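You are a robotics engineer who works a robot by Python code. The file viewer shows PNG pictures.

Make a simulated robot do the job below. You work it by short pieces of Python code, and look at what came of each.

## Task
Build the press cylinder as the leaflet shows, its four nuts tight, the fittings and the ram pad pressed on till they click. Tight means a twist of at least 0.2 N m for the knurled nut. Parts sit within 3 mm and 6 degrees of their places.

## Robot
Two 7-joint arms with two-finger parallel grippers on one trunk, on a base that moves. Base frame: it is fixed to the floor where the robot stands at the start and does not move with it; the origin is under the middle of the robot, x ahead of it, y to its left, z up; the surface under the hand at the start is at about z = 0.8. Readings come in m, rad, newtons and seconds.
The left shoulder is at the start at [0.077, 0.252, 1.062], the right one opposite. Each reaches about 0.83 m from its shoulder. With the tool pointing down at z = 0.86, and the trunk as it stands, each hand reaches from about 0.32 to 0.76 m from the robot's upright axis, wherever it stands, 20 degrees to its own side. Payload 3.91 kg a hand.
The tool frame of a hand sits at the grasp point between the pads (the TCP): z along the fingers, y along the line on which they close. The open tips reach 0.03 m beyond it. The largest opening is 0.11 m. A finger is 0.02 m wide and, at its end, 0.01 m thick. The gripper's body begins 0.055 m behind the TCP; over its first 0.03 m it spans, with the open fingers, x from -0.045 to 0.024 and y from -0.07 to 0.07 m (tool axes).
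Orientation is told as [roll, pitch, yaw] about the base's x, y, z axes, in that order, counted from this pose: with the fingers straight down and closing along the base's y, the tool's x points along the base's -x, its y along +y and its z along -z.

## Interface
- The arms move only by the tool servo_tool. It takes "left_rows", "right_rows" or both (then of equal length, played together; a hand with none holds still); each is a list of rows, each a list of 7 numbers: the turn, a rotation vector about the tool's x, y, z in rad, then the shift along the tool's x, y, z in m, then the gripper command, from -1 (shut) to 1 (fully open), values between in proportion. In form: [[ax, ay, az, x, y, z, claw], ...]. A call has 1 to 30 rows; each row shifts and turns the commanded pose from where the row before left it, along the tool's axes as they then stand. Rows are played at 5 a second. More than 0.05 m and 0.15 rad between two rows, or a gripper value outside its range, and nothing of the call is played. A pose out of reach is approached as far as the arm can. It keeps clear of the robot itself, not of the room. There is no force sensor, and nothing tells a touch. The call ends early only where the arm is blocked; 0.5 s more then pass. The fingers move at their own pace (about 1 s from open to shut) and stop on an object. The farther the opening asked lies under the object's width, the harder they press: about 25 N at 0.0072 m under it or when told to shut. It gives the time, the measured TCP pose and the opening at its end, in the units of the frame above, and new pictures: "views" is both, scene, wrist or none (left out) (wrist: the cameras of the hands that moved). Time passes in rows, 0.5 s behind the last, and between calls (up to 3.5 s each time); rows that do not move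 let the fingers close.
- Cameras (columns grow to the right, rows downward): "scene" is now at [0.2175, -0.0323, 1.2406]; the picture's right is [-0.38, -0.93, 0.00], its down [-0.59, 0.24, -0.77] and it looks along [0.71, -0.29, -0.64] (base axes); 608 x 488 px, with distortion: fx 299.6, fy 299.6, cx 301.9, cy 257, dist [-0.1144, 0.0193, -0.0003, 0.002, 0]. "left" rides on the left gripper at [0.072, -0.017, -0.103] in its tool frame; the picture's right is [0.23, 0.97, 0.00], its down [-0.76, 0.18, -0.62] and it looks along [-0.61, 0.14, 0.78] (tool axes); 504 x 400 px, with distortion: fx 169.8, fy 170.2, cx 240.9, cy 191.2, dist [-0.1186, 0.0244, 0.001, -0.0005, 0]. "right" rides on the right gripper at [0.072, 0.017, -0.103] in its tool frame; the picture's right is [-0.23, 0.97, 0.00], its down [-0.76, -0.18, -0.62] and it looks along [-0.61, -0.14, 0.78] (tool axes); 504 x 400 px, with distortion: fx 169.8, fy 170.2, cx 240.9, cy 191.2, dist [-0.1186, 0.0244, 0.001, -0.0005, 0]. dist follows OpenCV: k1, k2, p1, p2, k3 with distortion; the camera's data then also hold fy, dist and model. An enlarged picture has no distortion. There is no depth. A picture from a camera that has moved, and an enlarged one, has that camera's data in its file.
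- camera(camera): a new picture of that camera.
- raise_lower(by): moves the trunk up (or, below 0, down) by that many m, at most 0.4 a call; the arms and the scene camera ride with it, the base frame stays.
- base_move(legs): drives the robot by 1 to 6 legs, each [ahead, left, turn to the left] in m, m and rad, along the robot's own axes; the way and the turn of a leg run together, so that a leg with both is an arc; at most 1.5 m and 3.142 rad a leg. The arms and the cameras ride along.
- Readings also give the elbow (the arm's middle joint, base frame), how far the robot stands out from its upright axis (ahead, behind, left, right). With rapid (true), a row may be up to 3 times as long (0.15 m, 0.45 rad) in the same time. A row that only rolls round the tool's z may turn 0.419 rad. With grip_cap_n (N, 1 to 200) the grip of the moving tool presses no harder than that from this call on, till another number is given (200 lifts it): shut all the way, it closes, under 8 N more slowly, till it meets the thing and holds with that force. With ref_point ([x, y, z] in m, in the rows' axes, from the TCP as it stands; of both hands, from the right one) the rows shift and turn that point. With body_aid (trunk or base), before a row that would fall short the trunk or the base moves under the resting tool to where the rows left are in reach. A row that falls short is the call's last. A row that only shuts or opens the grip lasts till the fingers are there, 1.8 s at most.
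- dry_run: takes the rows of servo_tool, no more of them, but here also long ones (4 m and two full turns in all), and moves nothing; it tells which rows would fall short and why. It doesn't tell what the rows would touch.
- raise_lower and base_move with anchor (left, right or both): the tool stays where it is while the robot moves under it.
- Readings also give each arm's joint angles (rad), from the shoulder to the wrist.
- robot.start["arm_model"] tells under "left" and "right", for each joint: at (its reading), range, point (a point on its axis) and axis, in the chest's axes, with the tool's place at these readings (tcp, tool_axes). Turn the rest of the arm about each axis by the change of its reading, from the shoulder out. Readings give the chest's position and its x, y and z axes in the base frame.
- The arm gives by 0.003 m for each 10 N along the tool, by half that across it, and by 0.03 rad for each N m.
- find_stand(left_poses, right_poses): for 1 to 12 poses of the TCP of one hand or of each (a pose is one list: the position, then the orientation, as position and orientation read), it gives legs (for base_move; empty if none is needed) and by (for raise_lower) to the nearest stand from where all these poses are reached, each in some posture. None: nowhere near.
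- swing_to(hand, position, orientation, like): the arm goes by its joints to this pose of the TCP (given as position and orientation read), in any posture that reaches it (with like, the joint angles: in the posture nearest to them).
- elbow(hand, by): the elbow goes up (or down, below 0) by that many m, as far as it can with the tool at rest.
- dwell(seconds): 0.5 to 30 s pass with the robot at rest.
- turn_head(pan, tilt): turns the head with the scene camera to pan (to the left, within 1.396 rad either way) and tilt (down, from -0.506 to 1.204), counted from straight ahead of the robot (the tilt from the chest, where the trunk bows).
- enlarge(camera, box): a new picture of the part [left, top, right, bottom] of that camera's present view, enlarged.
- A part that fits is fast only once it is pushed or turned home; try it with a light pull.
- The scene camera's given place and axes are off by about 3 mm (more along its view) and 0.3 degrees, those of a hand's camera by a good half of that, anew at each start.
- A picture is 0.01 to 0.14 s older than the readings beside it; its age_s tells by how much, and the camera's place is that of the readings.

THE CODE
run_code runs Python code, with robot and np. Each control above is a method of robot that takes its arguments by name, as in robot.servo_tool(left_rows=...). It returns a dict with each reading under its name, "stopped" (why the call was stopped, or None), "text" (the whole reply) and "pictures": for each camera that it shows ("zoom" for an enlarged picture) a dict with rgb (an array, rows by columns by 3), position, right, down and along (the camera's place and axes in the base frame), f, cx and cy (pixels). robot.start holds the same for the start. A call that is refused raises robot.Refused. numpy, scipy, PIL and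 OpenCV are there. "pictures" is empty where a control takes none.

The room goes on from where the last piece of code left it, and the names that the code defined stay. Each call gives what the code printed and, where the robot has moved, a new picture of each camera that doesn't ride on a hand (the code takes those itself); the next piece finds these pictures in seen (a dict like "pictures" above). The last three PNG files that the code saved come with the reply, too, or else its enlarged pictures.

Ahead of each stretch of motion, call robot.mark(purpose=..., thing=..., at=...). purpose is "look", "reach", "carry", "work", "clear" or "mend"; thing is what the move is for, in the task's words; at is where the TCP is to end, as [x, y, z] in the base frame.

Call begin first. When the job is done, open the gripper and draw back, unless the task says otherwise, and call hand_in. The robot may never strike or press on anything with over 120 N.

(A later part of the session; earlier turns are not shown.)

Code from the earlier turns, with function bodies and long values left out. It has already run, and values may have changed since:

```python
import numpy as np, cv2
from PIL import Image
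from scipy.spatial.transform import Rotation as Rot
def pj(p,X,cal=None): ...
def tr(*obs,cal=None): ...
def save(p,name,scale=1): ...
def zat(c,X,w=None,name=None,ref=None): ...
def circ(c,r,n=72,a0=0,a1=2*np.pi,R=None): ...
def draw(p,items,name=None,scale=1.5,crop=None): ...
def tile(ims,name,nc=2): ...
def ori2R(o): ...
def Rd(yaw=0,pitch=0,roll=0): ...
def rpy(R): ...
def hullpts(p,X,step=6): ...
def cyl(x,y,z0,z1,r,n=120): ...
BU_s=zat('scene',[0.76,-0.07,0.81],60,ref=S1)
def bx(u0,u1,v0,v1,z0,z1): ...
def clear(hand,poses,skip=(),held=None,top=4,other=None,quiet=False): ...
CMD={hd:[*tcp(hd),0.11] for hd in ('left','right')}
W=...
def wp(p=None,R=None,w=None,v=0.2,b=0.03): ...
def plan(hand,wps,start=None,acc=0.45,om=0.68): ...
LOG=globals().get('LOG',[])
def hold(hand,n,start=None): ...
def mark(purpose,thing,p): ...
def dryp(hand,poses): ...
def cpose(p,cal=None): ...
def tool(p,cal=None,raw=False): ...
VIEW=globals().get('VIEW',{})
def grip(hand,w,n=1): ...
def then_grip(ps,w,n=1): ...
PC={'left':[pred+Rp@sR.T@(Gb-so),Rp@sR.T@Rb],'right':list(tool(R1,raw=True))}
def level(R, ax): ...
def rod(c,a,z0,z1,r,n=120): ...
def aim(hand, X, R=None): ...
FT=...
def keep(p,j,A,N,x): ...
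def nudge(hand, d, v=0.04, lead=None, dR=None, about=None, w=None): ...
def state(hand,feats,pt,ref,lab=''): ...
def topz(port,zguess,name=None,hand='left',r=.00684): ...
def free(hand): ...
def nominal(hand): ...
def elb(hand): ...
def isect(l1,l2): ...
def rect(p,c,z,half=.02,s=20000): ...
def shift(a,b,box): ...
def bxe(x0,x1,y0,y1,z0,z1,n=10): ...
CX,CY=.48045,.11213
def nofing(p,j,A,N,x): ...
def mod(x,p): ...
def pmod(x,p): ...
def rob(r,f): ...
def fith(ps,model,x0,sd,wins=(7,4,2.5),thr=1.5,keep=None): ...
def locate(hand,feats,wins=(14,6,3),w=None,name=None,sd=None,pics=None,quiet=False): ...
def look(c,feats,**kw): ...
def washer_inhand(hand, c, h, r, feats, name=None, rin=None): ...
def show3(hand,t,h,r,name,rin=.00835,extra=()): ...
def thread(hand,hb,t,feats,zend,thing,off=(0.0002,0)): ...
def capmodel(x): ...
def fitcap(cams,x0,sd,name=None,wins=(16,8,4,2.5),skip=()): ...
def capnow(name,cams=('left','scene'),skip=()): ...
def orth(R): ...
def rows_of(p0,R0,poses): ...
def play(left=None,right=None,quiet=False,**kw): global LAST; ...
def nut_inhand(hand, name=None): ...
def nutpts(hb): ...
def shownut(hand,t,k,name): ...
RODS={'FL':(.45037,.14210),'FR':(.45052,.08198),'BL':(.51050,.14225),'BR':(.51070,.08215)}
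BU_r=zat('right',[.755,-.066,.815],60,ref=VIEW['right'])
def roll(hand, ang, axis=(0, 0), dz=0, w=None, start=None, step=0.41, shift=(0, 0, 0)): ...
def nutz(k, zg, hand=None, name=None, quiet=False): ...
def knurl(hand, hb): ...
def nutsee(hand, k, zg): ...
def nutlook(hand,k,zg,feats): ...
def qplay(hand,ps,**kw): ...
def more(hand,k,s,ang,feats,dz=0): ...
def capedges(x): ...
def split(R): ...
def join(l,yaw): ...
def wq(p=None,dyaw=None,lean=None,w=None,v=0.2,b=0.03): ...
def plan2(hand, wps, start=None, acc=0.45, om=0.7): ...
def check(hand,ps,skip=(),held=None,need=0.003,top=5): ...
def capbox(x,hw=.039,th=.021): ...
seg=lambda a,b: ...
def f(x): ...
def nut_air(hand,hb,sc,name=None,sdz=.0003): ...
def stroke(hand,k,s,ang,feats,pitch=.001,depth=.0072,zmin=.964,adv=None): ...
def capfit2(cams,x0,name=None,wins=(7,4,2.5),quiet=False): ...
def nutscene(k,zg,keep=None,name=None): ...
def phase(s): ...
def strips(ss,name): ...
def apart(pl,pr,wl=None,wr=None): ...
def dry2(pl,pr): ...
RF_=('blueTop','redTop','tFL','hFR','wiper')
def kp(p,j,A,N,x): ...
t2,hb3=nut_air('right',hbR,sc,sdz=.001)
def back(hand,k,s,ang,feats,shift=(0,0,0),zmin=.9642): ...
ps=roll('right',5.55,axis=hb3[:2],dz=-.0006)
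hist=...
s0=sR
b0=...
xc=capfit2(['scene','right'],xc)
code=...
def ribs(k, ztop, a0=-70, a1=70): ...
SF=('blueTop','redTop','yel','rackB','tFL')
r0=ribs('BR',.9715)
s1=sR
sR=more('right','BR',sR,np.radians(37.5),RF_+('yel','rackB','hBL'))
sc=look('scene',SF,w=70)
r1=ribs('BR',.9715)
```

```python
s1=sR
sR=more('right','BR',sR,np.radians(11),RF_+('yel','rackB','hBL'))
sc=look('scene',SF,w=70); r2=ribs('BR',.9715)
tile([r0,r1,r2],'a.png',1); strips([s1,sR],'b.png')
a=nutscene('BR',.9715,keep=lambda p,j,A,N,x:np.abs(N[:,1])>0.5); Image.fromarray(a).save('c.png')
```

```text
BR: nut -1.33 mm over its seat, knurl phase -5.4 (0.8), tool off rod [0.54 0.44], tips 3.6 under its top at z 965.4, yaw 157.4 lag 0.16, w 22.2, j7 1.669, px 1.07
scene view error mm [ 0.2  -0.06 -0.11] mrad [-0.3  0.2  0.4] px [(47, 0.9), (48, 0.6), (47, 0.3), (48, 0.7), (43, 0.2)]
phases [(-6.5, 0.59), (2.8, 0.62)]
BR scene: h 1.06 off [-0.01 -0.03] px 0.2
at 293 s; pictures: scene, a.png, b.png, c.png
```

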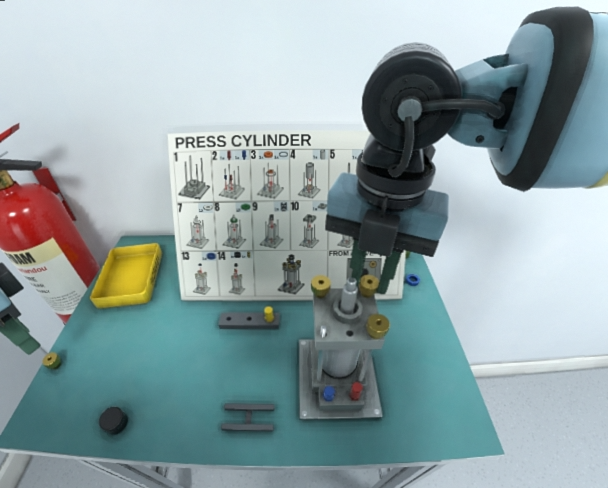

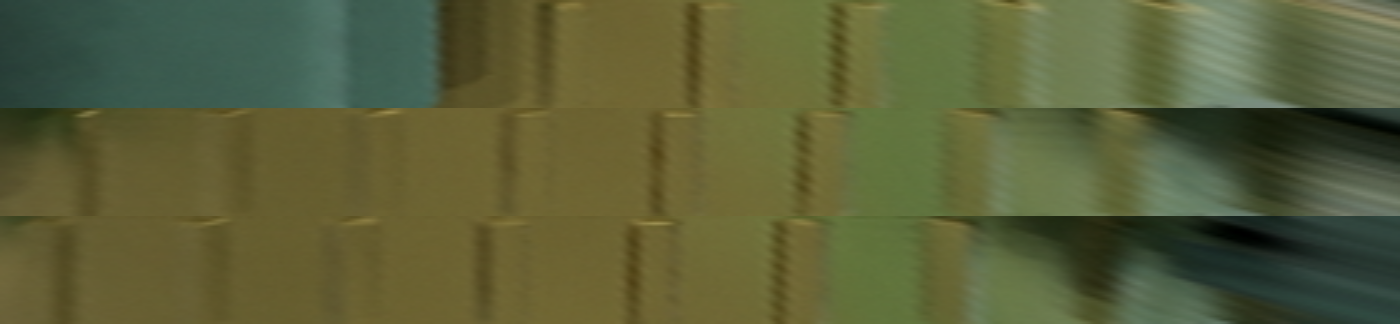

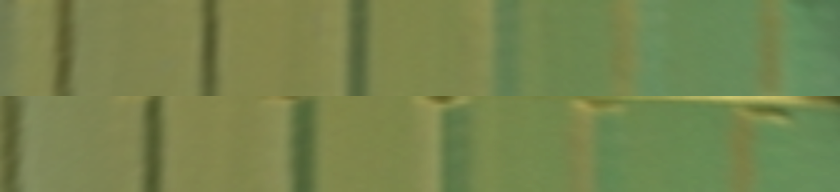

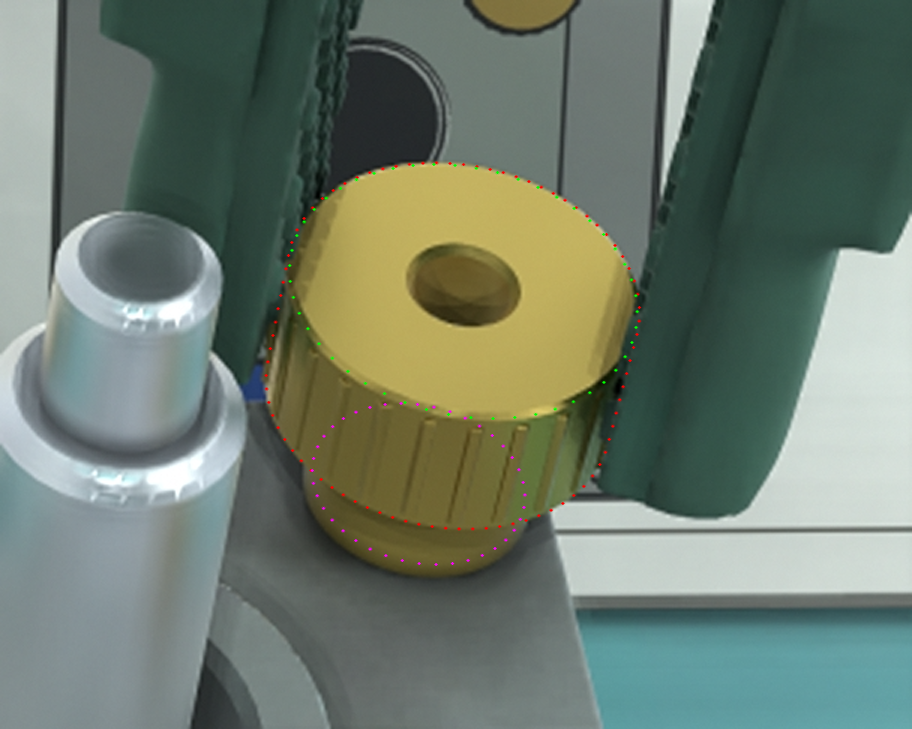

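```python
def yawlog(n):
    cur={h:PC[h][1].copy() for h in PC}; out=[]
    for args,r in LOG[::-1][:n]:
        for h in ('left','right'):
            if h+'_rows' in args:
                rows=np.array(args[h+'_rows']); R=ori2R(r[h+'_orientation'])
                out.append((r['t'],h,len(rows),round(float(np.degrees(rows[:,2].sum())),1),round(rows[-1,6],2),round(float(np.degrees(Rot.from_matrix(R@cur[h].T).as_rotvec())[2]),2),r[h+'_grip_width']))
                for row in rows[::-1]: cur[h]=cur[h]@Rot.from_rotvec(row[:3]).as_matrix().T
    return out[::-1]
for l in yawlog(48): print(l)
```

```text
Traceback (most recent call last):
  File "code129", line 10, in <module>
    for l in yawlog(48): print(l)
             ~~~~~~^^^^
  File "code129", line 3, in yawlog
    for args,r in LOG[::-1][:n]:
        ^^^^^^
ValueError: too many values to unpack (expected 2)
at 293 s; pictures: none, as the robot has not moved
```

```python
print(type(LOG[-1]),len(LOG))
for r in LOG[-46:]:
    if isinstance(r,tuple): r=r[1]
    print(r['t'],[ (h,rpy(ori2R(r[h+'_orientation']))[2],round(r[h+'_grip_width']*1e3,1),r[h+'_joint angles'][6]) for h in ('left','right')])
print(rpy(PC['right'][1]),rpy(CMD['right'][1]),rpy(tool(VIEW['right'],raw=True)[1]), VIEW['right'].keys())
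```

```text
<class 'tuple'> 113
148.7 [('left', np.float64(-19.98), 36.2, 0.789), ('right', np.float64(65.05), 23.1, -2.756)]
149.4 [('left', np.float64(-19.98), 36.2, 0.789), ('right', np.float64(65.11), 23.1, -2.756)]
150.3 [('left', np.float64(-19.98), 36.2, 0.789), ('right', np.float64(65.11), 23.1, -2.752)]
151.0 [('left', np.float64(-19.98), 36.2, 0.787), ('right', np.float64(65.05), 23.1, -2.752)]
151.5 [('left', np.float64(-19.98), 36.2, 0.789), ('right', np.float64(65.22), 23.1, -2.752)]
154.9 [('left', np.float64(-19.98), 36.2, 0.789), ('right', np.float64(106.82), 23.1, 2.677)]
158.8 [('left', np.float64(-19.98), 36.2, 0.789), ('right', np.float64(65.57), 31.2, -2.742)]
162.9 [('left', np.float64(-19.98), 36.2, 0.789), ('right', np.float64(106.99), 22.7, 2.686)]
166.8 [('left', np.float64(-19.98), 36.2, 0.791), ('right', np.float64(65.45), 30.5, -2.733)]
170.8 [('left', np.float64(-19.98), 36.2, 0.791), ('right', np.float64(107.05), 23.1, 2.677)]
174.9 [('left', np.float64(-19.98), 36.2, 0.791), ('right', np.float64(65.45), 30.9, -2.74)]
178.8 [('left', np.float64(-19.98), 36.2, 0.791), ('right', np.float64(106.88), 23.0, 2.677)]
182.7 [('left', np.float64(-19.98), 36.2, 0.789), ('right', np.float64(65.45), 30.9, -2.745)]
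186.7 [('left', np.float64(-19.98), 36.2, 0.789), ('right', np.float64(106.88), 23.1, 2.67)]
190.6 [('left', np.float64(-19.98), 36.2, 0.789), ('right', np.float64(65.45), 31.0, -2.745)]
193.4 [('left', np.float64(-19.98), 36.2, 0.789), ('right', np.float64(-124.02), 22.6, 0.468)]
194.6 [('left', np.float64(-19.98), 36.2, 0.789), ('right', np.float64(-166.66), 23.2, 1.201)]
195.8 [('left', np.float64(-19.98), 36.2, 0.789), ('right', np.float64(150.31), 23.0, 1.96)]
197.0 [('left', np.float64(-19.98), 36.2, 0.789), ('right', np.float64(107.16), 22.8, 2.67)]
199.3 [('left', np.float64(-19.98), 36.2, 0.789), ('right', np.float64(137.07), 30.5, 2.098)]
205.5 [('left', np.float64(24.72), 22.9, 1.602), ('right', np.float64(-12.99), 33.2, -2.087)]
208.8 [('left', np.float64(74.79), 22.9, 2.686), ('right', np.float64(20.36), 22.8, -2.667)]
209.9 [('left', np.float64(74.79), 22.5, 2.695), ('right', np.float64(20.36), 22.8, -2.667)]
213.3 [('left', np.float64(117.08), 22.4, -2.791), ('right', np.float64(20.36), 22.8, -2.67)]
217.2 [('left', np.float64(75.14), 30.7, 2.611), ('right', np.float64(20.36), 22.8, -2.67)]
221.0 [('left', np.float64(117.36), 23.1, -2.784), ('right', np.float64(20.36), 22.8, -2.67)]
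224.9 [('left', np.float64(75.19), 31.0, 2.621), ('right', np.float64(20.36), 22.7, -2.67)]
229.0 [('left', np.float64(117.13), 22.6, -2.784), ('right', np.float64(20.36), 22.7, -2.672)]
232.8 [('left', np.float64(74.91), 30.7, 2.63), ('right', np.float64(20.36), 22.7, -2.67)]
237.0 [('left', np.float64(116.9), 22.7, -2.793), ('right', np.float64(20.36), 22.7, -2.67)]
240.9 [('left', np.float64(75.25), 30.5, 2.627), ('right', np.float64(20.36), 22.7, -2.67)]
244.9 [('left', np.float64(117.13), 22.8, -2.779), ('right', np.float64(20.36), 22.7, -2.672)]
247.0 [('left', np.float64(146.98), 30.7, -2.309), ('right', np.float64(20.36), 22.7, -2.67)]
252.3 [('left', np.float64(-33.04), 32.9, 0.07), ('right', np.float64(51.99), 22.7, -2.7)]
253.4 [('left', np.float64(-33.15), 32.9, 0.068), ('right', np.float64(52.1), 22.7, -2.7)]
256.8 [('left', np.float64(-33.15), 32.9, 0.068), ('right', np.float64(93.99), 22.7, 2.691)]
260.7 [('left', np.float64(-33.15), 32.9, 0.068), ('right', np.float64(52.22), 30.4, -2.704)]
264.6 [('left', np.float64(-33.27), 32.9, 0.07), ('right', np.float64(93.87), 22.6, 2.695)]
268.5 [('left', np.float64(-33.27), 32.9, 0.068), ('right', np.float64(52.33), 30.9, -2.705)]
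272.4 [('left', np.float64(-33.15), 32.9, 0.068), ('right', np.float64(94.04), 23.1, 2.724)]
276.2 [('left', np.float64(-33.15), 32.9, 0.068), ('right', np.float64(52.5), 30.8, -2.7)]
280.0 [('left', np.float64(-33.15), 32.9, 0.068), ('right', np.float64(93.99), 22.4, 2.73)]
283.8 [('left', np.float64(-33.15), 32.9, 0.068), ('right', np.float64(52.39), 30.5, -2.698)]
286.9 [('left', np.float64(-33.15), 32.9, 0.068), ('right', np.float64(-153.94), 22.7, 0.852)]
288.0 [('left', np.float64(-33.15), 32.9, 0.068), ('right', np.float64(168.7), 22.9, 1.48)]
291.0 [('left', np.float64(-33.15), 32.9, 0.068), ('right', np.float64(157.53), 22.2, 1.669)]
[  0.16  -0.06 157.16] [  0.18  -0.05 157.24] [ -0.06  -0.27 157.38] dict_keys(['position', 'right', 'down', 'along', 'f', 'cx', 'cy', 'fy', 'dist', 'model', 'age_s', 'rgb', 'cam', '_R', '_o', '_k'])
at 293 s; pictures: none, as the robot has not moved
```

```python
zb=zat('scene',[.755,-.066,.815],40,ref=sc); zw=zat('scene',[.6678,-.0596,.805],40,ref=sc)
tile([zb,zw,BU_r,BU_s],'a.png',2)
print(tool(BU_r) if BU_r['cam']!='scene' else None, cpose(BU_r)[0], cpose(BU_s)[0])
save(zat('scene',[.70,-.06,.85],200,ref=sc),'b.png',2)
print(W['table'],W['leaflet'])
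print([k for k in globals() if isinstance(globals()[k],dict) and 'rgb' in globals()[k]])
```

```text
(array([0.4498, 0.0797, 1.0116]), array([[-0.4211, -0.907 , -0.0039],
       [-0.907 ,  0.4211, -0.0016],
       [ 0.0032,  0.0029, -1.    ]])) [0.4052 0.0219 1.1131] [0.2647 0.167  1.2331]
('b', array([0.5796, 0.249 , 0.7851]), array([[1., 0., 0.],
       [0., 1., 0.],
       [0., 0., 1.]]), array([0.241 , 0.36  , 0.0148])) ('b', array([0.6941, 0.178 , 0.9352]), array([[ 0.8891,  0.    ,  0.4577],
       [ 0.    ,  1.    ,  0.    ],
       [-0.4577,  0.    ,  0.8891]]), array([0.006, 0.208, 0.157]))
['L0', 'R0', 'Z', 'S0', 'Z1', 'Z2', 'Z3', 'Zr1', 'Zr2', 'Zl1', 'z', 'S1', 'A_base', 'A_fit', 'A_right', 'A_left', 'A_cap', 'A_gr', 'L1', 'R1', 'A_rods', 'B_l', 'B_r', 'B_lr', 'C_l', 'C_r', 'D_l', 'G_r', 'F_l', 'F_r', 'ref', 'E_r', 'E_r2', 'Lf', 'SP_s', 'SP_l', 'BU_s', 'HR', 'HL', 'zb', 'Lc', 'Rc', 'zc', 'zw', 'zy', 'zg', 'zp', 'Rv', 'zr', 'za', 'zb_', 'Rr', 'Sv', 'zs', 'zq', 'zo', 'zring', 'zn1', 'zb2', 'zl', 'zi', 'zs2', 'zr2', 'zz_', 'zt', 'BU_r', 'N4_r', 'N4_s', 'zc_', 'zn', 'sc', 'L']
at 296 s; pictures: a.png, b.png
```

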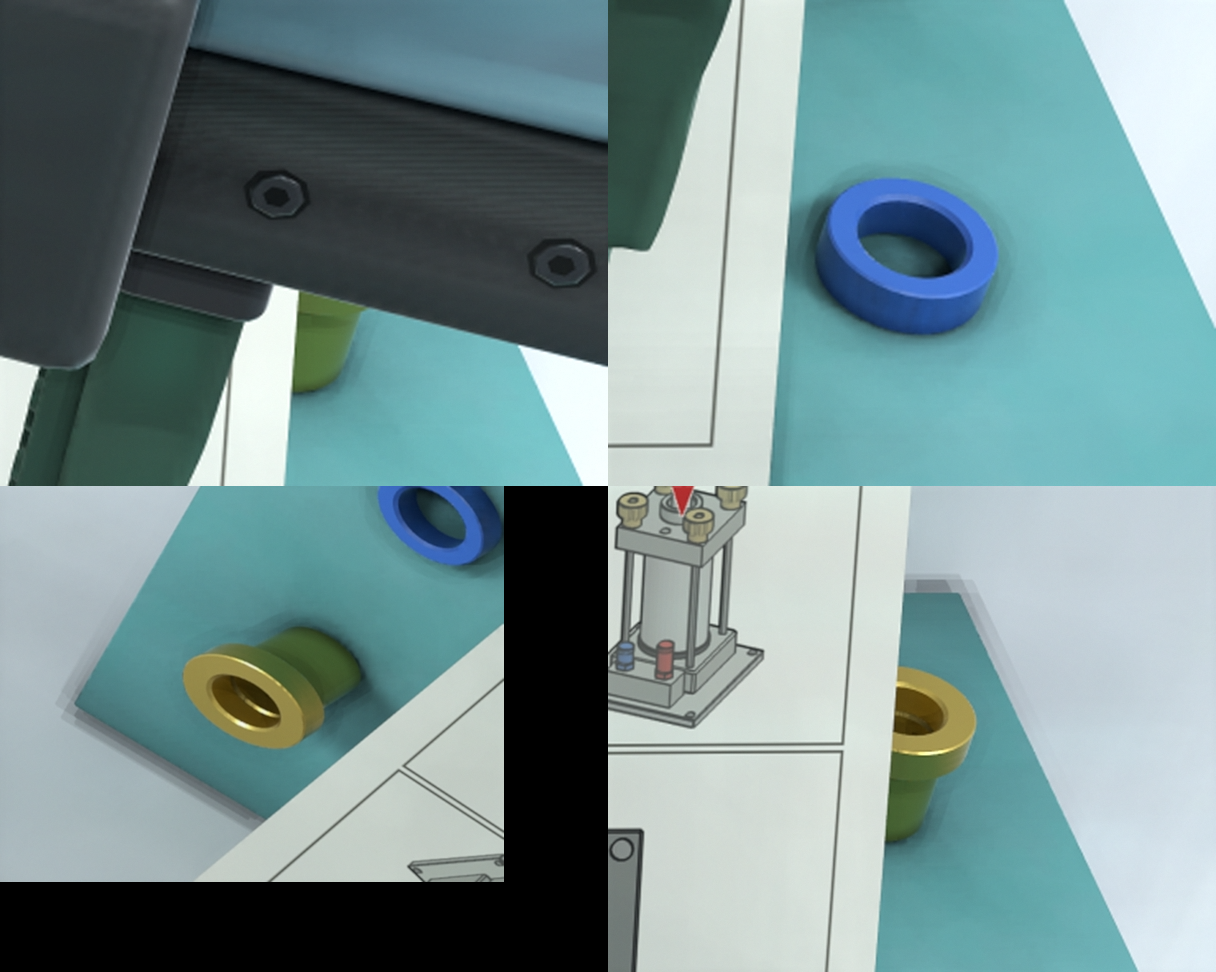

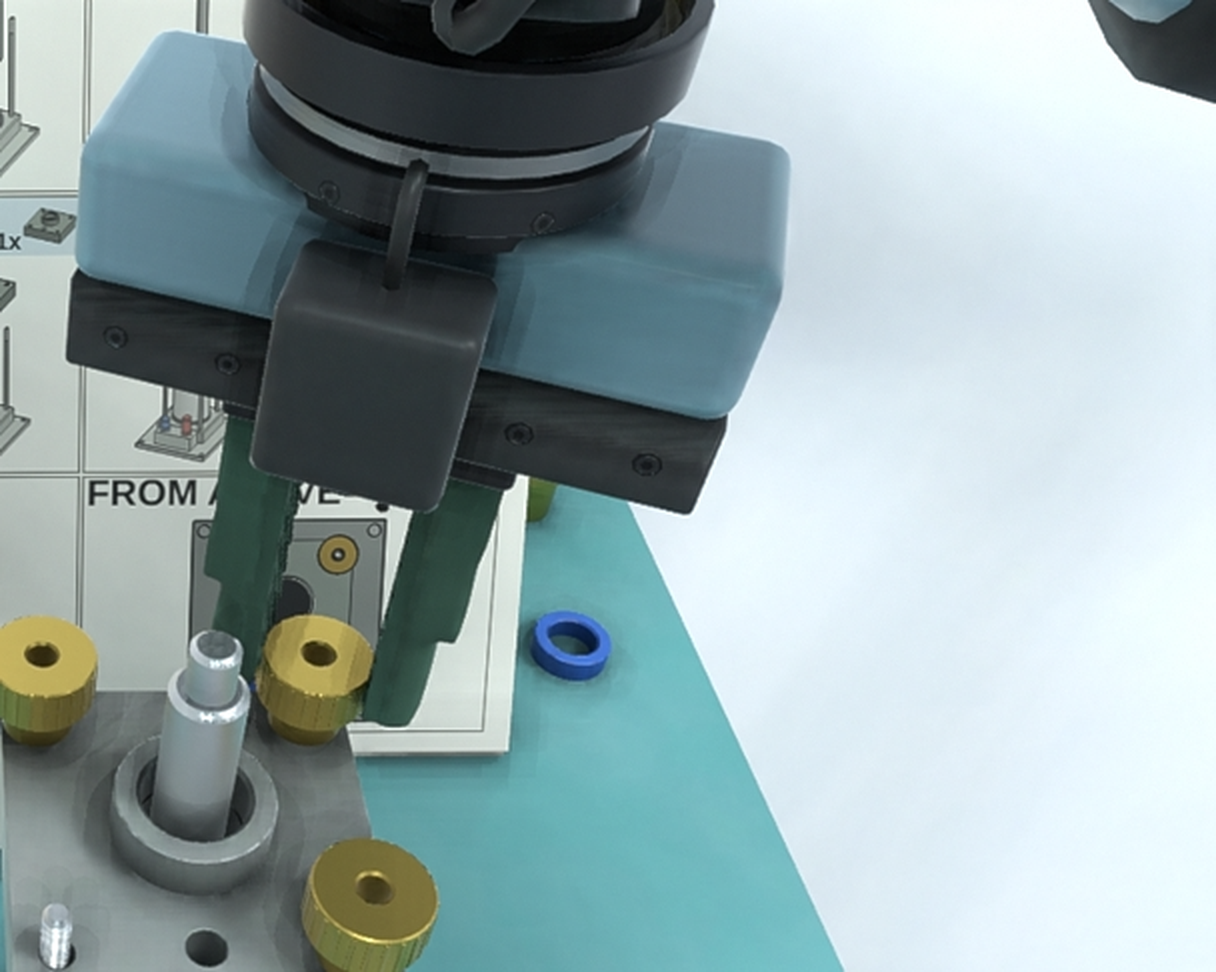

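```python
print('corner',tr((BU_r,77,704-486),(BU_s,958-608,594-486)))
print('top centre',tr((BU_r,243,700-486),(BU_s,912-608,708-486)))
def bushm(x,p): return [cyl(x[0],x[1],x[2]-x[4]+.0003,x[2]-.0003,x[3]),cyl(x[0],x[1],.8005,x[2]-x[4],x[5])]
def kb(p,j,A,N,x):
    if j==0: k=np.ones(len(A),bool)
    else:
        Hh=hullpts(p,bushm(x,p)[0])[0].astype(np.float32); k=np.array([cv2.pointPolygonTest(Hh,(float(a[0]),float(a[1])),True)<-3 for a in A])
    if p['cam']=='scene': k&=A[:,0]>298-(A[:,1]-180)*.07
    return k
X0=tr((BU_r,243,700-486),(BU_s,912-608,708-486))[0]
xb,D,m=fith([BU_r,BU_s],bushm,[*X0,.015,.008,.011],[.003,.003,.003,.002,.002,.001],wins=(10,6,3,2),keep=kb); print(np.round(xb*1e3,2),m)
tile([draw(p,[hullpts(p,X)[0] for X in bushm(xb,p)]+[circ([xb[0],xb[1],xb[2]-.0008],.0083,30)],scale=1.6) for p in (BU_r,BU_s)],'a.png',2)
am=robot.start['arm_model']['right']; print(am)
```

```text
corner (array([ 0.8182, -0.102 ,  0.8037]), array([0.08, 0.08]))
top centre (array([ 0.7378, -0.061 ,  0.8354]), array([0.19, 0.19]))
[742.65 -61.6  831.79  14.81   7.91  10.56] 0.3101707554798878
{'at': [2.33734, 0.76917, -1.10008, 2.08288, -1.10602, 2.00992, -1.68651], 'range': [[-1.15192, 2.96706], [-0.40143, 2.56563], [-2.56563, 2.56563], [0.03491, 2.51327], [-2.86234, 2.86234], [-2.00713, 2.00713], [-3.00197, 3.00197]], 'point': [[0.02, -0.182, 0.0], [0.02, -0.252, 0.0], [0.0717, -0.3214, 0.0498], [0.1962, -0.4643, 0.1885], [0.1981, -0.3847, 0.2535], [0.1691, -0.1969, 0.3403], [0.1985, -0.1969, 0.2938]], 'axis': [[0.0, -1.0, 0.0], [0.6936, 0.0, -0.7204], [0.5175, -0.6956, 0.4983], [-0.8454, -0.3258, 0.4232], [-0.1385, 0.899, 0.4154], [-0.84, 0.1155, -0.5301], [0.5337, 0.0, -0.8457]], 'slides': [False, False, False, False, False, False, False], 'tcp': [0.2705, -0.1969, 0.1796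], 'tool_axes': [[-0.8457, 0.0001, -0.5337], [0.0, 1.0, 0.0001], [0.5337, 0.0, -0.8457]]}
at 296 s; pictures: a.png
```

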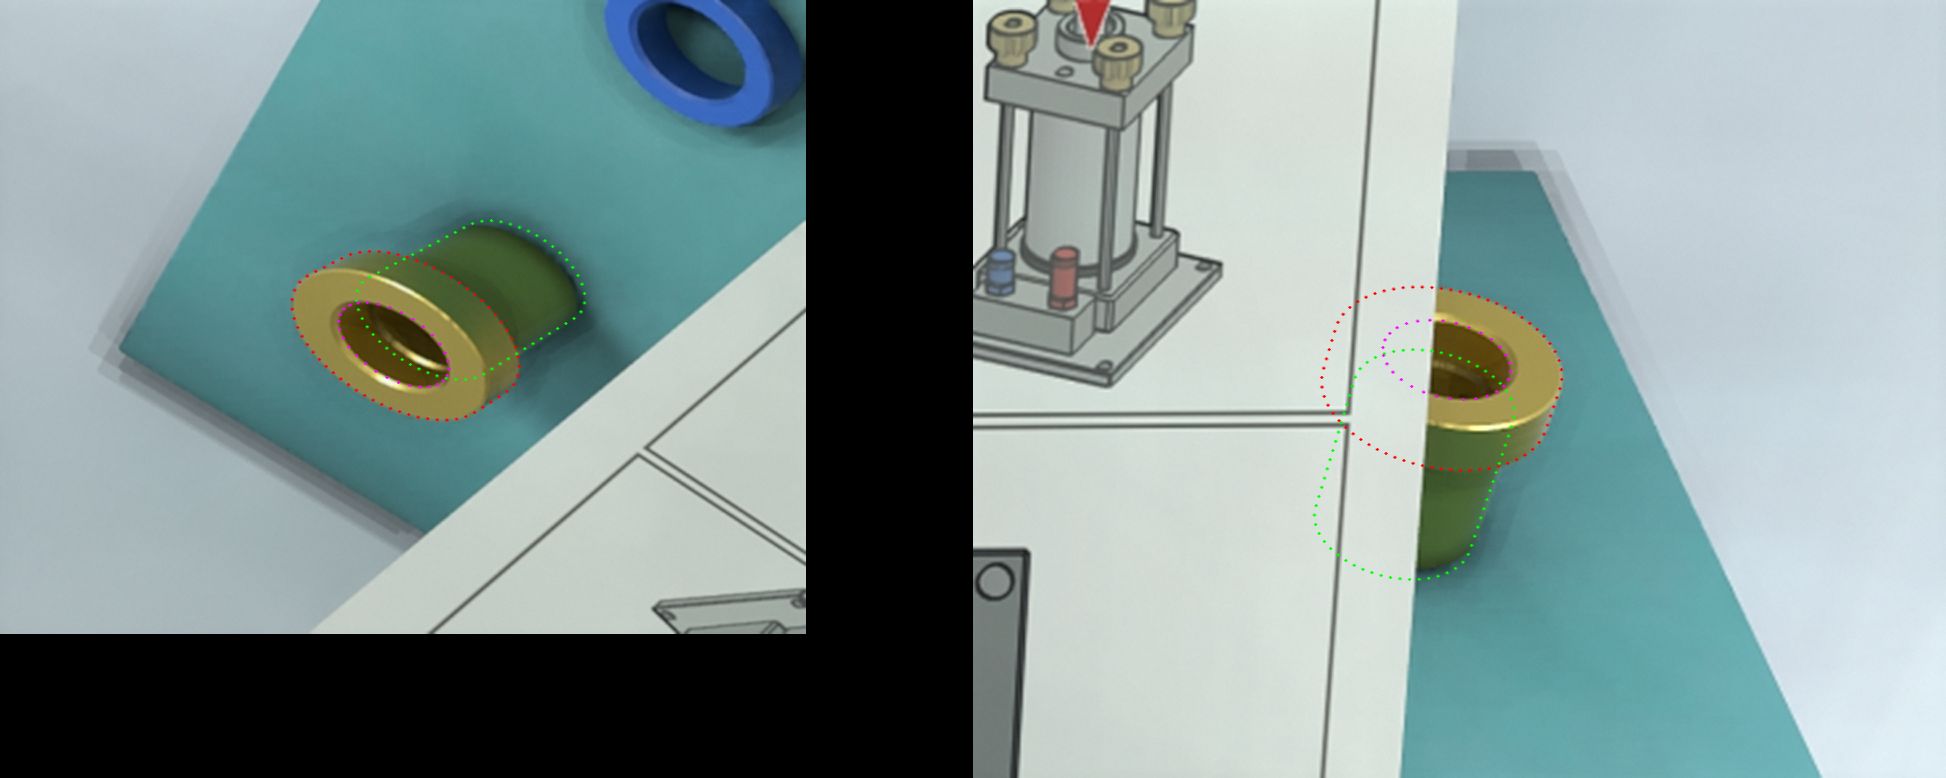

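```python
BU=np.array([.7428,-.0617,.8312]); W['bush']=('c',BU[0],BU[1],.8002,.8312,.015); W['wall']=bx(.825,.9,-1,1,0,2)
W['nutBR']=('c',*RODS['BR'],.959,.972,.012)
def dryto(hand,wps):
    ps=plan2(hand,wps); return dryp(hand,ps)
def leanof(yaw,pitch): return split(Rd(yaw,pitch))[0]
y0=np.degrees(split(CMD['right'][1])[1]); print(y0)
p0=CMD['right'][0]
for yaw in (20,30,40,50,60,75):
    for pitch in (-15,-25,-35,-45):
        R=Rd(yaw,pitch); p=BU-[0,0,.004]-R@[0,0,.022]
        c=clear('right',[(p,R,.040)],skip=('bush',),top=2,quiet=True)
        if c[0][1][0]<.004: print(yaw,pitch,'--',[(n,k,round(v*1e3,1)) for n,(v,k,i) in c]); continue
        t=dryto('right',[wq(p0+[0,-.03,.04]),wq([.6,-.12,.97],dyaw=yaw+360-y0-20),wq(p-R@[0,0,.05],dyaw=yaw+360-y0,lean=leanof(yaw,pitch)),wq(p)])
        print(yaw,pitch,[(n,k,round(v*1e3,1)) for n,(v,k,i) in c],t[:230])
```

```text
157.23519375290365
20 -15 -- [('leaflet', 'house', np.float64(-5.6)), ('table', 'finger', np.float64(17.0))]
20 -25 -- [('leaflet', 'house', np.float64(-5.9)), ('table', 'finger', np.float64(15.8))]
20 -35 -- [('leaflet', 'house', np.float64(-5.7)), ('table', 'finger', np.float64(15.0))]
20 -45 -- [('leaflet', 'rail', np.float64(-3.7)), ('table', 'finger', np.float64(14.6))]
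30 -15 -- [('leaflet', 'house', np.float64(-5.7)), ('table', 'finger', np.float64(17.0))]
30 -25 -- [('leaflet', 'house', np.float64(-4.8)), ('table', 'finger', np.float64(15.8))]
30 -35 -- [('leaflet', 'rail', np.float64(-0.2)), ('table', 'finger', np.float64(15.0))]
30 -45 -- [('leaflet', 'rail', np.float64(3.4)), ('table', 'finger', np.float64(14.6))]
40 -15 -- [('leaflet', 'house', np.float64(-5.8)), ('table', 'finger', np.float64(17.0))]
40 -25 -- [('leaflet', 'house', np.float64(1.2)), ('table', 'finger', np.float64(15.8))]
40 -35 [('leaflet', 'rail', np.float64(6.8)), ('table', 'finger', np.float64(15.0))] right hand would fall short: row 17, 18, 19 (row 17: joint 7 at its end (1 is at the shoulder); short by 0.04 m and 0.192 rad; another posture of the arm reaches the last pose; with body_aid the robot looks for a place from which 
40 -45 [('leaflet', 'rail', np.float64(14.3)), ('table', 'finger', np.float64(14.6))] right hand would fall short: row 17, 18, 19 (row 17: joint 7 at its end (1 is at the shoulder); short by 0.018 m and 0.105 rad; another posture of the arm reaches the last pose; with body_aid the robot looks for a place from which
50 -15 -- [('leaflet', 'house', np.float64(-1.6)), ('table', 'finger', np.float64(17.0))]
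50 -25 [('leaflet', 'rail', np.float64(7.8)), ('table', 'finger', np.float64(15.8))] right hand would fall short: row 17, 18, 19 (row 17: joint 7 at its end (1 is at the shoulder); short by 0.06 m and 0.244 rad; another posture of the arm reaches the last pose; with body_aid the robot looks for a place from which 
50 -35 [('table', 'finger', np.float64(15.0)), ('leaflet', 'rail', np.float64(16.1))] right hand would fall short: row 16, 17, 18, 19 (row 16: joint 7 at its end (1 is at the shoulder); short by 0.005 m and 0.035 rad; another posture of the arm reaches the last pose; with body_aid the robot looks for a place from w
50 -45 [('table', 'finger', np.float64(14.6)), ('leaflet', 'rail', np.float64(25.9))] right hand would fall short: row 17, 18, 19, 20 (row 17: joint 7 at its end (1 is at the shoulder); short by 0.048 m and 0.297 rad; another posture of the arm reaches the last pose; with body_aid the robot looks for a place from w
60 -15 [('leaflet', 'house', np.float64(5.4)), ('table', 'finger', np.float64(17.0))] right hand would fall short: row 17, 18, 19, 20 (row 17: joint 7 at its end (1 is at the shoulder); short by 0.054 m and 0.227 rad; another posture of the arm reaches the last pose; with body_aid the robot looks for a place from w
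60 -25 [('leaflet', 'rail', np.float64(15.0)), ('table', 'finger', np.float64(15.8))] right hand would fall short: row 17, 18, 19, 20 (row 17: joint 7 at its end (1 is at the shoulder); short by 0.049 m and 0.244 rad; another posture of the arm reaches the last pose; with body_aid the robot looks for a place from w
60 -35 [('table', 'finger', np.float64(15.0)), ('leaflet', 'rail', np.float64(26.5))] right hand would fall short: row 17, 18, 19, 20 (row 17: joint 7 at its end (1 is at the shoulder); short by 0.032 m and 0.227 rad; another posture of the arm reaches the last pose; with body_aid the robot looks for a place from w
60 -45 [('table', 'finger', np.float64(14.6)), ('wiper', 'finger', np.float64(33.1))] right hand would fall short: row 17, 18, 19, 20, 21 (row 17: joint 7 at its end (1 is at the shoulder); short by 0.026 m and 0.209 rad; another posture of the arm reaches the last pose; with body_aid the robot looks for a place fr
75 -15 [('leaflet', 'rail', np.float64(16.0)), ('table', 'finger', np.float64(17.0))] right hand would fall short: row 17, 18, 19, 20, 21 (row 17: joint 7 at its end (1 is at the shoulder); short by 0.013 m and 0.244 rad; another posture of the arm reaches the last pose; with body_aid the robot looks for a place fr
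75 -25 [('table', 'finger', np.float64(15.8)), ('leaflet', 'rail', np.float64(29.2))] right hand would fall short: row 17, 18, 19, 20, 21 (row 17: joint 7 at its end (1 is at the shoulder); short by 0.013 m and 0.244 rad; another posture of the arm reaches the last pose; with body_aid the robot looks for a place fr
75 -35 [('table', 'finger', np.float64(15.0)), ('wiper', 'finger', np.float64(33.0))] right hand would fall short: row 17, 18, 19, 20, 21 (row 17: joint 7 at its end (1 is at the shoulder); short by 0.01 m and 0.192 rad; another posture of the arm reaches the last pose; with body_aid the robot looks for a place fro
75 -45 [('table', 'finger', np.float64(14.6)), ('wiper', 'finger', np.float64(33.5))] right hand would fall short: row 17, 18, 19, 20, 21, 22 (row 17: joint 7 at its end (1 is at the shoulder); short by 0.009 m and 0.192 rad; another posture of the arm reaches the last pose; with body_aid the robot looks for a plac
at 296 s; pictures: scene
```

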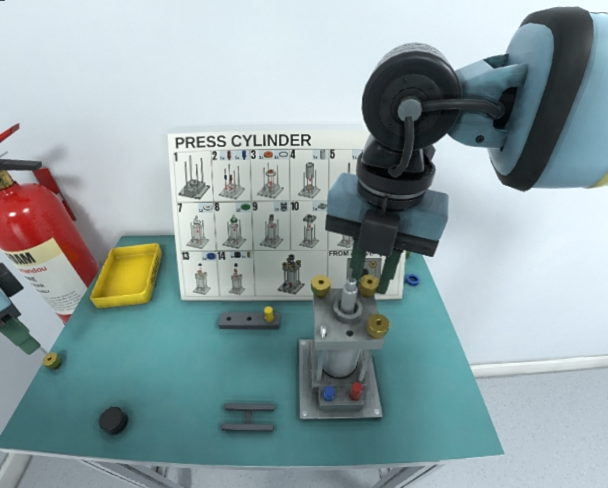

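```python
for yaw in (50,60,70,80,90):
    for pitch in (-10,-15,-20,-25,-30,-35):
        R=Rd(yaw,pitch); p=BU-[0,0,.004]-R@[0,0,.022]
        c=clear('right',[(p,R,.040)],skip=('bush',),top=2,quiet=True)
        if c[0][1][0]<.006: continue
        t=dryto('right',[wq(p0+[0,-.03,.04]),wq([.6,-.12,.97],dyaw=yaw-y0+30),wq(p-R@[0,0,.05],dyaw=yaw-y0,lean=leanof(yaw,pitch)),wq(p)])
        print(yaw,pitch,[(n,k,float(round(v*1e3,1))) for n,(v,k,i) in c],t[29:250] if 'short' in t else t)
```

```text
50 -25 [('leaflet', 'rail', 7.8), ('table', 'finger', 15.8)] every row is in reach
50 -30 [('leaflet', 'rail', 11.2), ('table', 'finger', 15.4)] every row is in reach
50 -35 [('table', 'finger', 15.0), ('leaflet', 'rail', 16.1)] every row is in reach
60 -20 [('leaflet', 'rail', 10.3), ('table', 'finger', 16.4)] every row is in reach
60 -25 [('leaflet', 'rail', 15.0), ('table', 'finger', 15.8)] every row is in reach
60 -30 [('table', 'finger', 15.4), ('leaflet', 'rail', 20.7)] every row is in reach
60 -35 [('table', 'finger', 15.0), ('leaflet', 'rail', 26.5)] every row is in reach
70 -15 [('leaflet', 'rail', 12.1), ('table', 'finger', 17.0)] every row is in reach
70 -20 [('table', 'finger', 16.4), ('leaflet', 'rail', 18.0)] every row is in reach
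70 -25 [('table', 'finger', 15.8), ('leaflet', 'rail', 24.3)] every row is in reach
70 -30 [('table', 'finger', 15.4), ('leaflet', 'rail', 30.8)] every row is in reach
70 -35 [('table', 'finger', 15.0), ('wiper', 'finger', 33.6)] every row is in reach
80 -15 [('table', 'finger', 17.0), ('leaflet', 'flange', 19.5)] every row is in reach
80 -20 [('table', 'finger', 16.4), ('leaflet', 'rail', 27.3)] every row is in reach
80 -25 [('table', 'finger', 15.8), ('wall', 'rail', 30.1)] every row is in reach
80 -30 [('table', 'finger', 15.4), ('wall', 'rail', 31.3)] every row is in reach
80 -35 [('table', 'finger', 15.0), ('wall', 'rail', 32.5)] every row is in reach
90 -15 [('table', 'finger', 17.0), ('leaflet', 'flange', 20.4)] every row is in reach
90 -20 [('table', 'finger', 16.4), ('wall', 'flange', 24.3)] every row is in reach
90 -25 [('table', 'finger', 15.8), ('wall', 'flange', 24.3)] every row is in reach
90 -30 [('table', 'finger', 15.4), ('wall', 'flange', 24.3)] every row is in reach
90 -35 [('table', 'finger', 15.0), ('wall', 'flange', 24.3)] every row is in reach
at 296 s; pictures: scene
```

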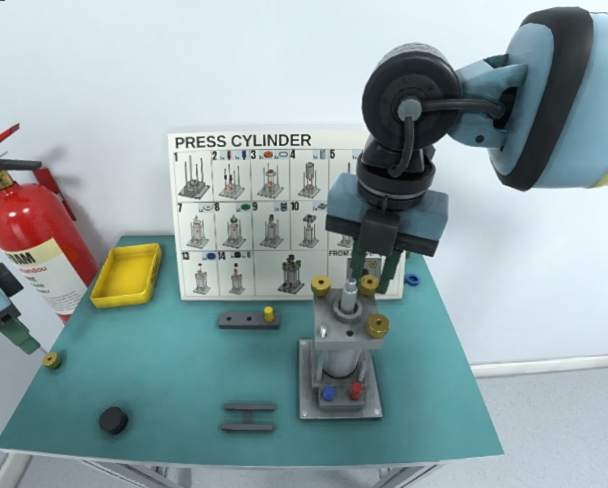

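```python
print(rpy(CMD['left'][1]),CMD['left'][0])
p0=CMD['right'][0].copy(); st=(p0,CMD['right'][1],.0305)
pa=[st]+plan2('right',[wq(p0+[0,0,.022],v=.08,b=.008),wq(p0+[.01,-.045,.033],dyaw=-15)],start=st)
assert check('right',pa,skip=('nutBR','rodBR','capboss'),need=.002)
mark('clear','knurled nut',pa[-1][0]); play(right=pa,quiet=True)
sc=look('scene',SF,w=70); save(zat('scene',[CX,CY,.96],110,ref=sc),'c.png',1.6)
RB={k:ribs(k,z_) for k,z_ in (('FR',.971),('BL',.9717),('BR',.9714))}
nominal('right'); y0=np.degrees(split(CMD['right'][1])[1])
RBU=Rd(72,-20); pBU=BU-[0,0,.004]-RBU@[0,0,.022]
pr=plan2('right',[wq([.62,-.11,.99],dyaw=72-y0+20,lean=leanof(72,-12),w=.040,b=.07),wq(pBU-RBU@[0,0,.055],dyaw=72-y0,lean=leanof(72,-20),v=.15)])
pl=plan2('left',[wq([.4756,.5810,.865],dyaw=25,lean=[0,0],b=.01),wq([.4756,.5810,.8435],v=.06)])
assert check('right',pr,need=.01) and check('left',pl,skip=('nut1',))
pl=hold('left',max(0,len(pr)-len(pl)-5))+pl; pl=then_grip(pl+[pl[-1]]*2,0.0,3)
mark('reach','knurled nut',pl[-1][0]); play(left=pl,right=pr)
hbL,axL=nut_inhand('left','b.png')
save(VIEW['right'],'a.png',2)
```

```text
[  0.     0.   -32.99] [0.475  0.5809 0.905 ]
right clearance: cap/finger@2 17.6, nutBL/finger@2 21.6, piston/finger@1 22.1, stub/finger@1 25.1, rodBL/finger@2 30.4
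6 rows; every row is in reach
scene view error mm [ 0.22 -0.05 -0.11] mrad [-0.2  0.1  0.4] px [(48, 0.8), (48, 0.5), (47, 0.2), (48, 0.7), (46, 0.2)]
right clearance: nutBR/finger@0 32.8, leaflet/finger@32 36.9, wall/rail@38 37.3, bush/finger@38 40.7, rodBR/finger@0 44.2
13 rows; every row is in reach
left clearance: table/finger@17 13.6
6 rows; every row is in reach
left w 23.3 q [2.269, 1.372, -1.82, 2.011, 1.545, -1.463, 0.506]
left tool [475.91 582.28 844.79] [ 0.24  0.22 -8.1 ] vs cmd [0.31 1.28 1.29] [ 0.27  0.19 -0.11]
   vs summed rows [ 0.31  1.28  1.29  0.27  0.19 -0.11]
right w 39.5 q [2.248, 0.494, -1.819, 0.855, -1.079, 1.295, 2.164]
right tool [735.72 -84.65 896.75] [  0.18 -19.86  71.91] vs cmd [ 1.06  2.09 -2.81] [-0.08  0.21 -0.03]
   vs summed rows [ 1.36  2.19 -3.69 -0.09  0.22  0.05]
t 300.8 chest [0.098 0.17  1.076] stopped None
nut in hand [-0.46 -0.01 44.38] px 0.26 z 800.41
at 301 s; pictures: scene, c.png, b.png, a.png
```

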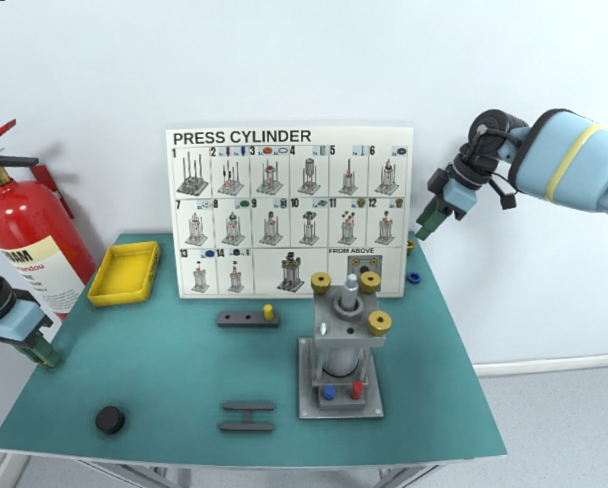

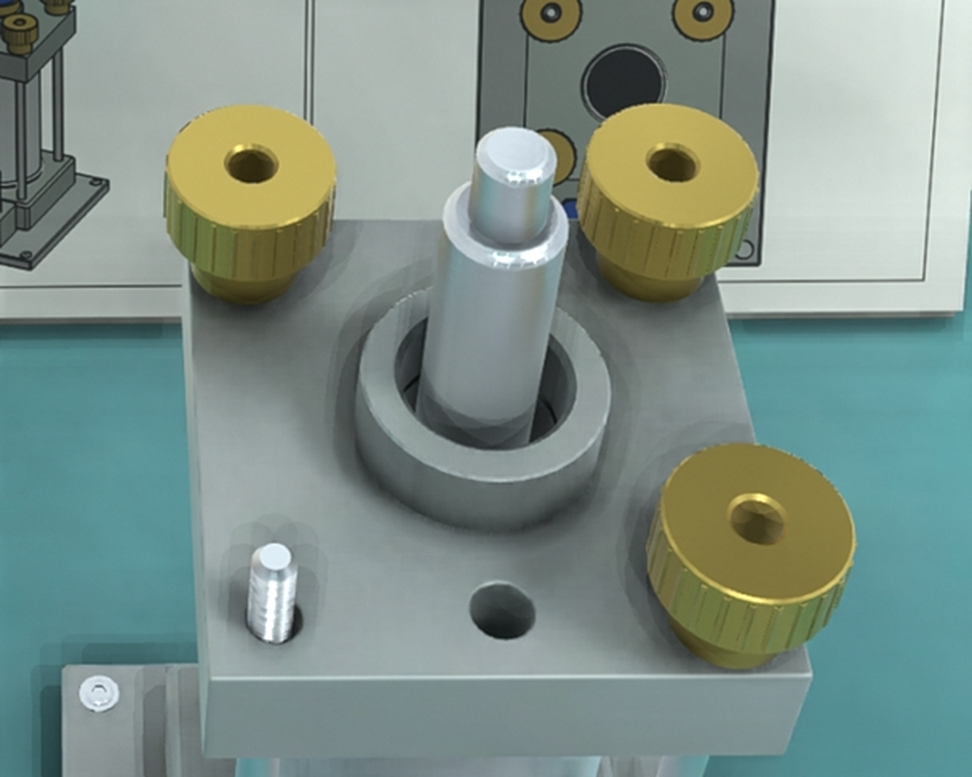

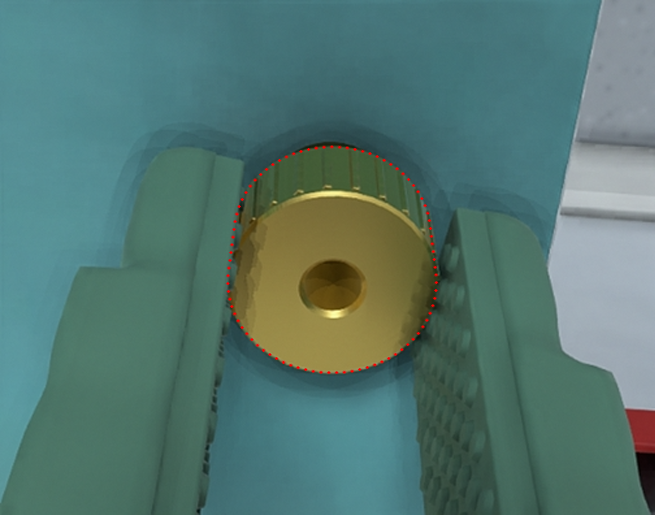

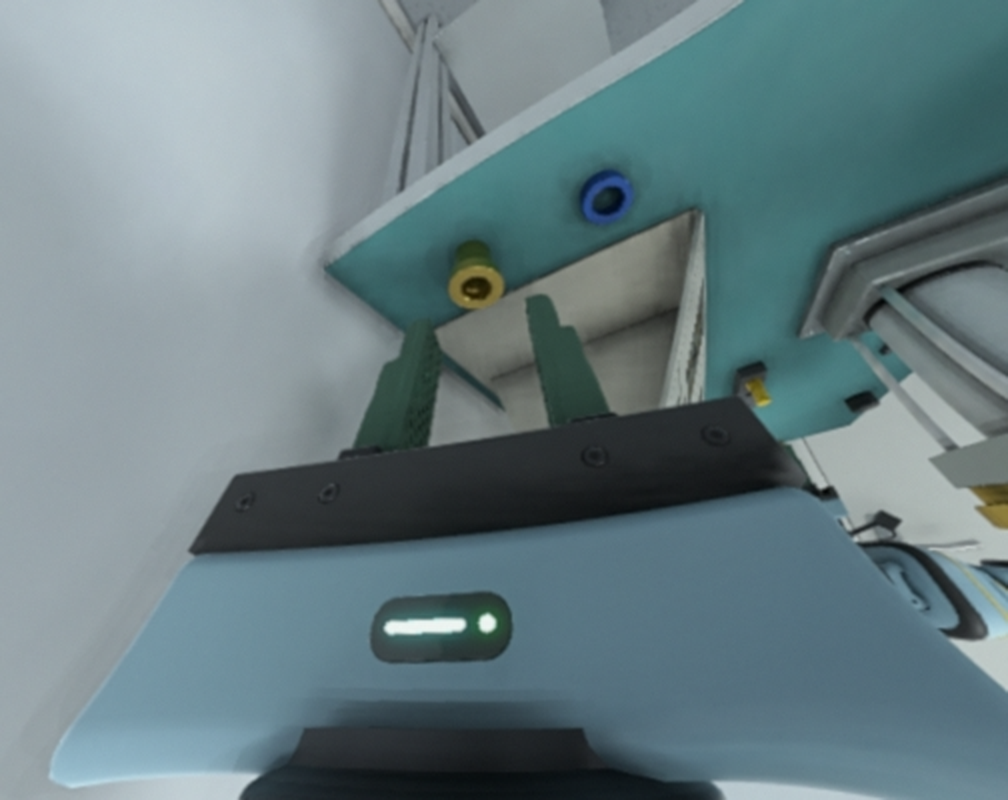

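```python
free('right')
W.pop('nut1',None)
FT['hBR']=(np.array([*RODS['BR'],.9712]),.0118,0); FT.pop('tBR',None); FT.pop('tBL',None); FT.pop('tFR',None)
Rl=level(Rd(80),axL); tgt=np.array([*RODS['FL'],.9700])-Rl@hbL; print(tgt,rpy(Rl))
pl=plan('left',[wp(CMD['left'][0]+[0,0,.03],v=.12,b=.015),wp([.455,.33,1.035],Rd(55),b=.08,v=.24),wp(tgt+[0,.014,.018],Rl,b=.02),wp(tgt,v=.06)])
assert check('left',pl,held=(.0229,nutpts(hbL)),skip=(('table','held'),))
mark('carry','knurled nut',tgt); play(left=pl)
LF_=('yel','rackB','hFR','hBR','hBL','blueTop','redTop')
locate('left',[FT[k] for k in LF_],name='b.png')
sc=look('scene',('blueTop','redTop','yel','rackB'),w=70)
t,hb2=nut_air('left',hbL,sc,sdz=.001); print((t-[*RODS['FL'],.9638])*1e3)
zs_=shownut('left',t,'FL','a.png'); save(VIEW['left'],'c.png',1.6)
```

```text
[0.4505 0.1418 1.0144] [ 0.24  0.22 80.  ]
left clearance: rodFL/held@53 6.9, piston/finger@53 11.1, stub/finger@53 11.4, table/finger@0 16.3, cap/held@53 20.3
18 rows; every row is in reach
left w 23.3 q [2.621, 0.176, -1.682, 1.745, 2.054, -1.473, 2.923]
left tool [ 450.59  140.76 1012.24] [ 0.52  0.25 80.  ] vs cmd [ 0.1  -1.02 -2.14] [ 0.02  0.28 -0.  ]
   vs summed rows [ 0.1  -1.02 -2.14  0.02  0.28 -0.  ]
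t 304.8 chest [0.097 0.17  1.075] stopped None
left view error mm [-0.23  0.09 -0.5 ] mrad [ 1.   0.6 -0.3] px [(8, 2.4), (48, 0.3), (46, 0.7), (48, 0.6), (47, 0.9), (45, 0.8), (29, 0.2)]
scene view error mm [ 0.19 -0.06 -0.08] mrad [-0.4  0.1  0.2] px [(47, 0.9), (48, 0.6), (47, 0.2), (48, 0.8)]
in hand [-0.3  -0.19 44.  ] px 0.2
[-0.2645 -0.959   4.02  ]
at 305 s; pictures: scene, b.png, a.png, c.png
```

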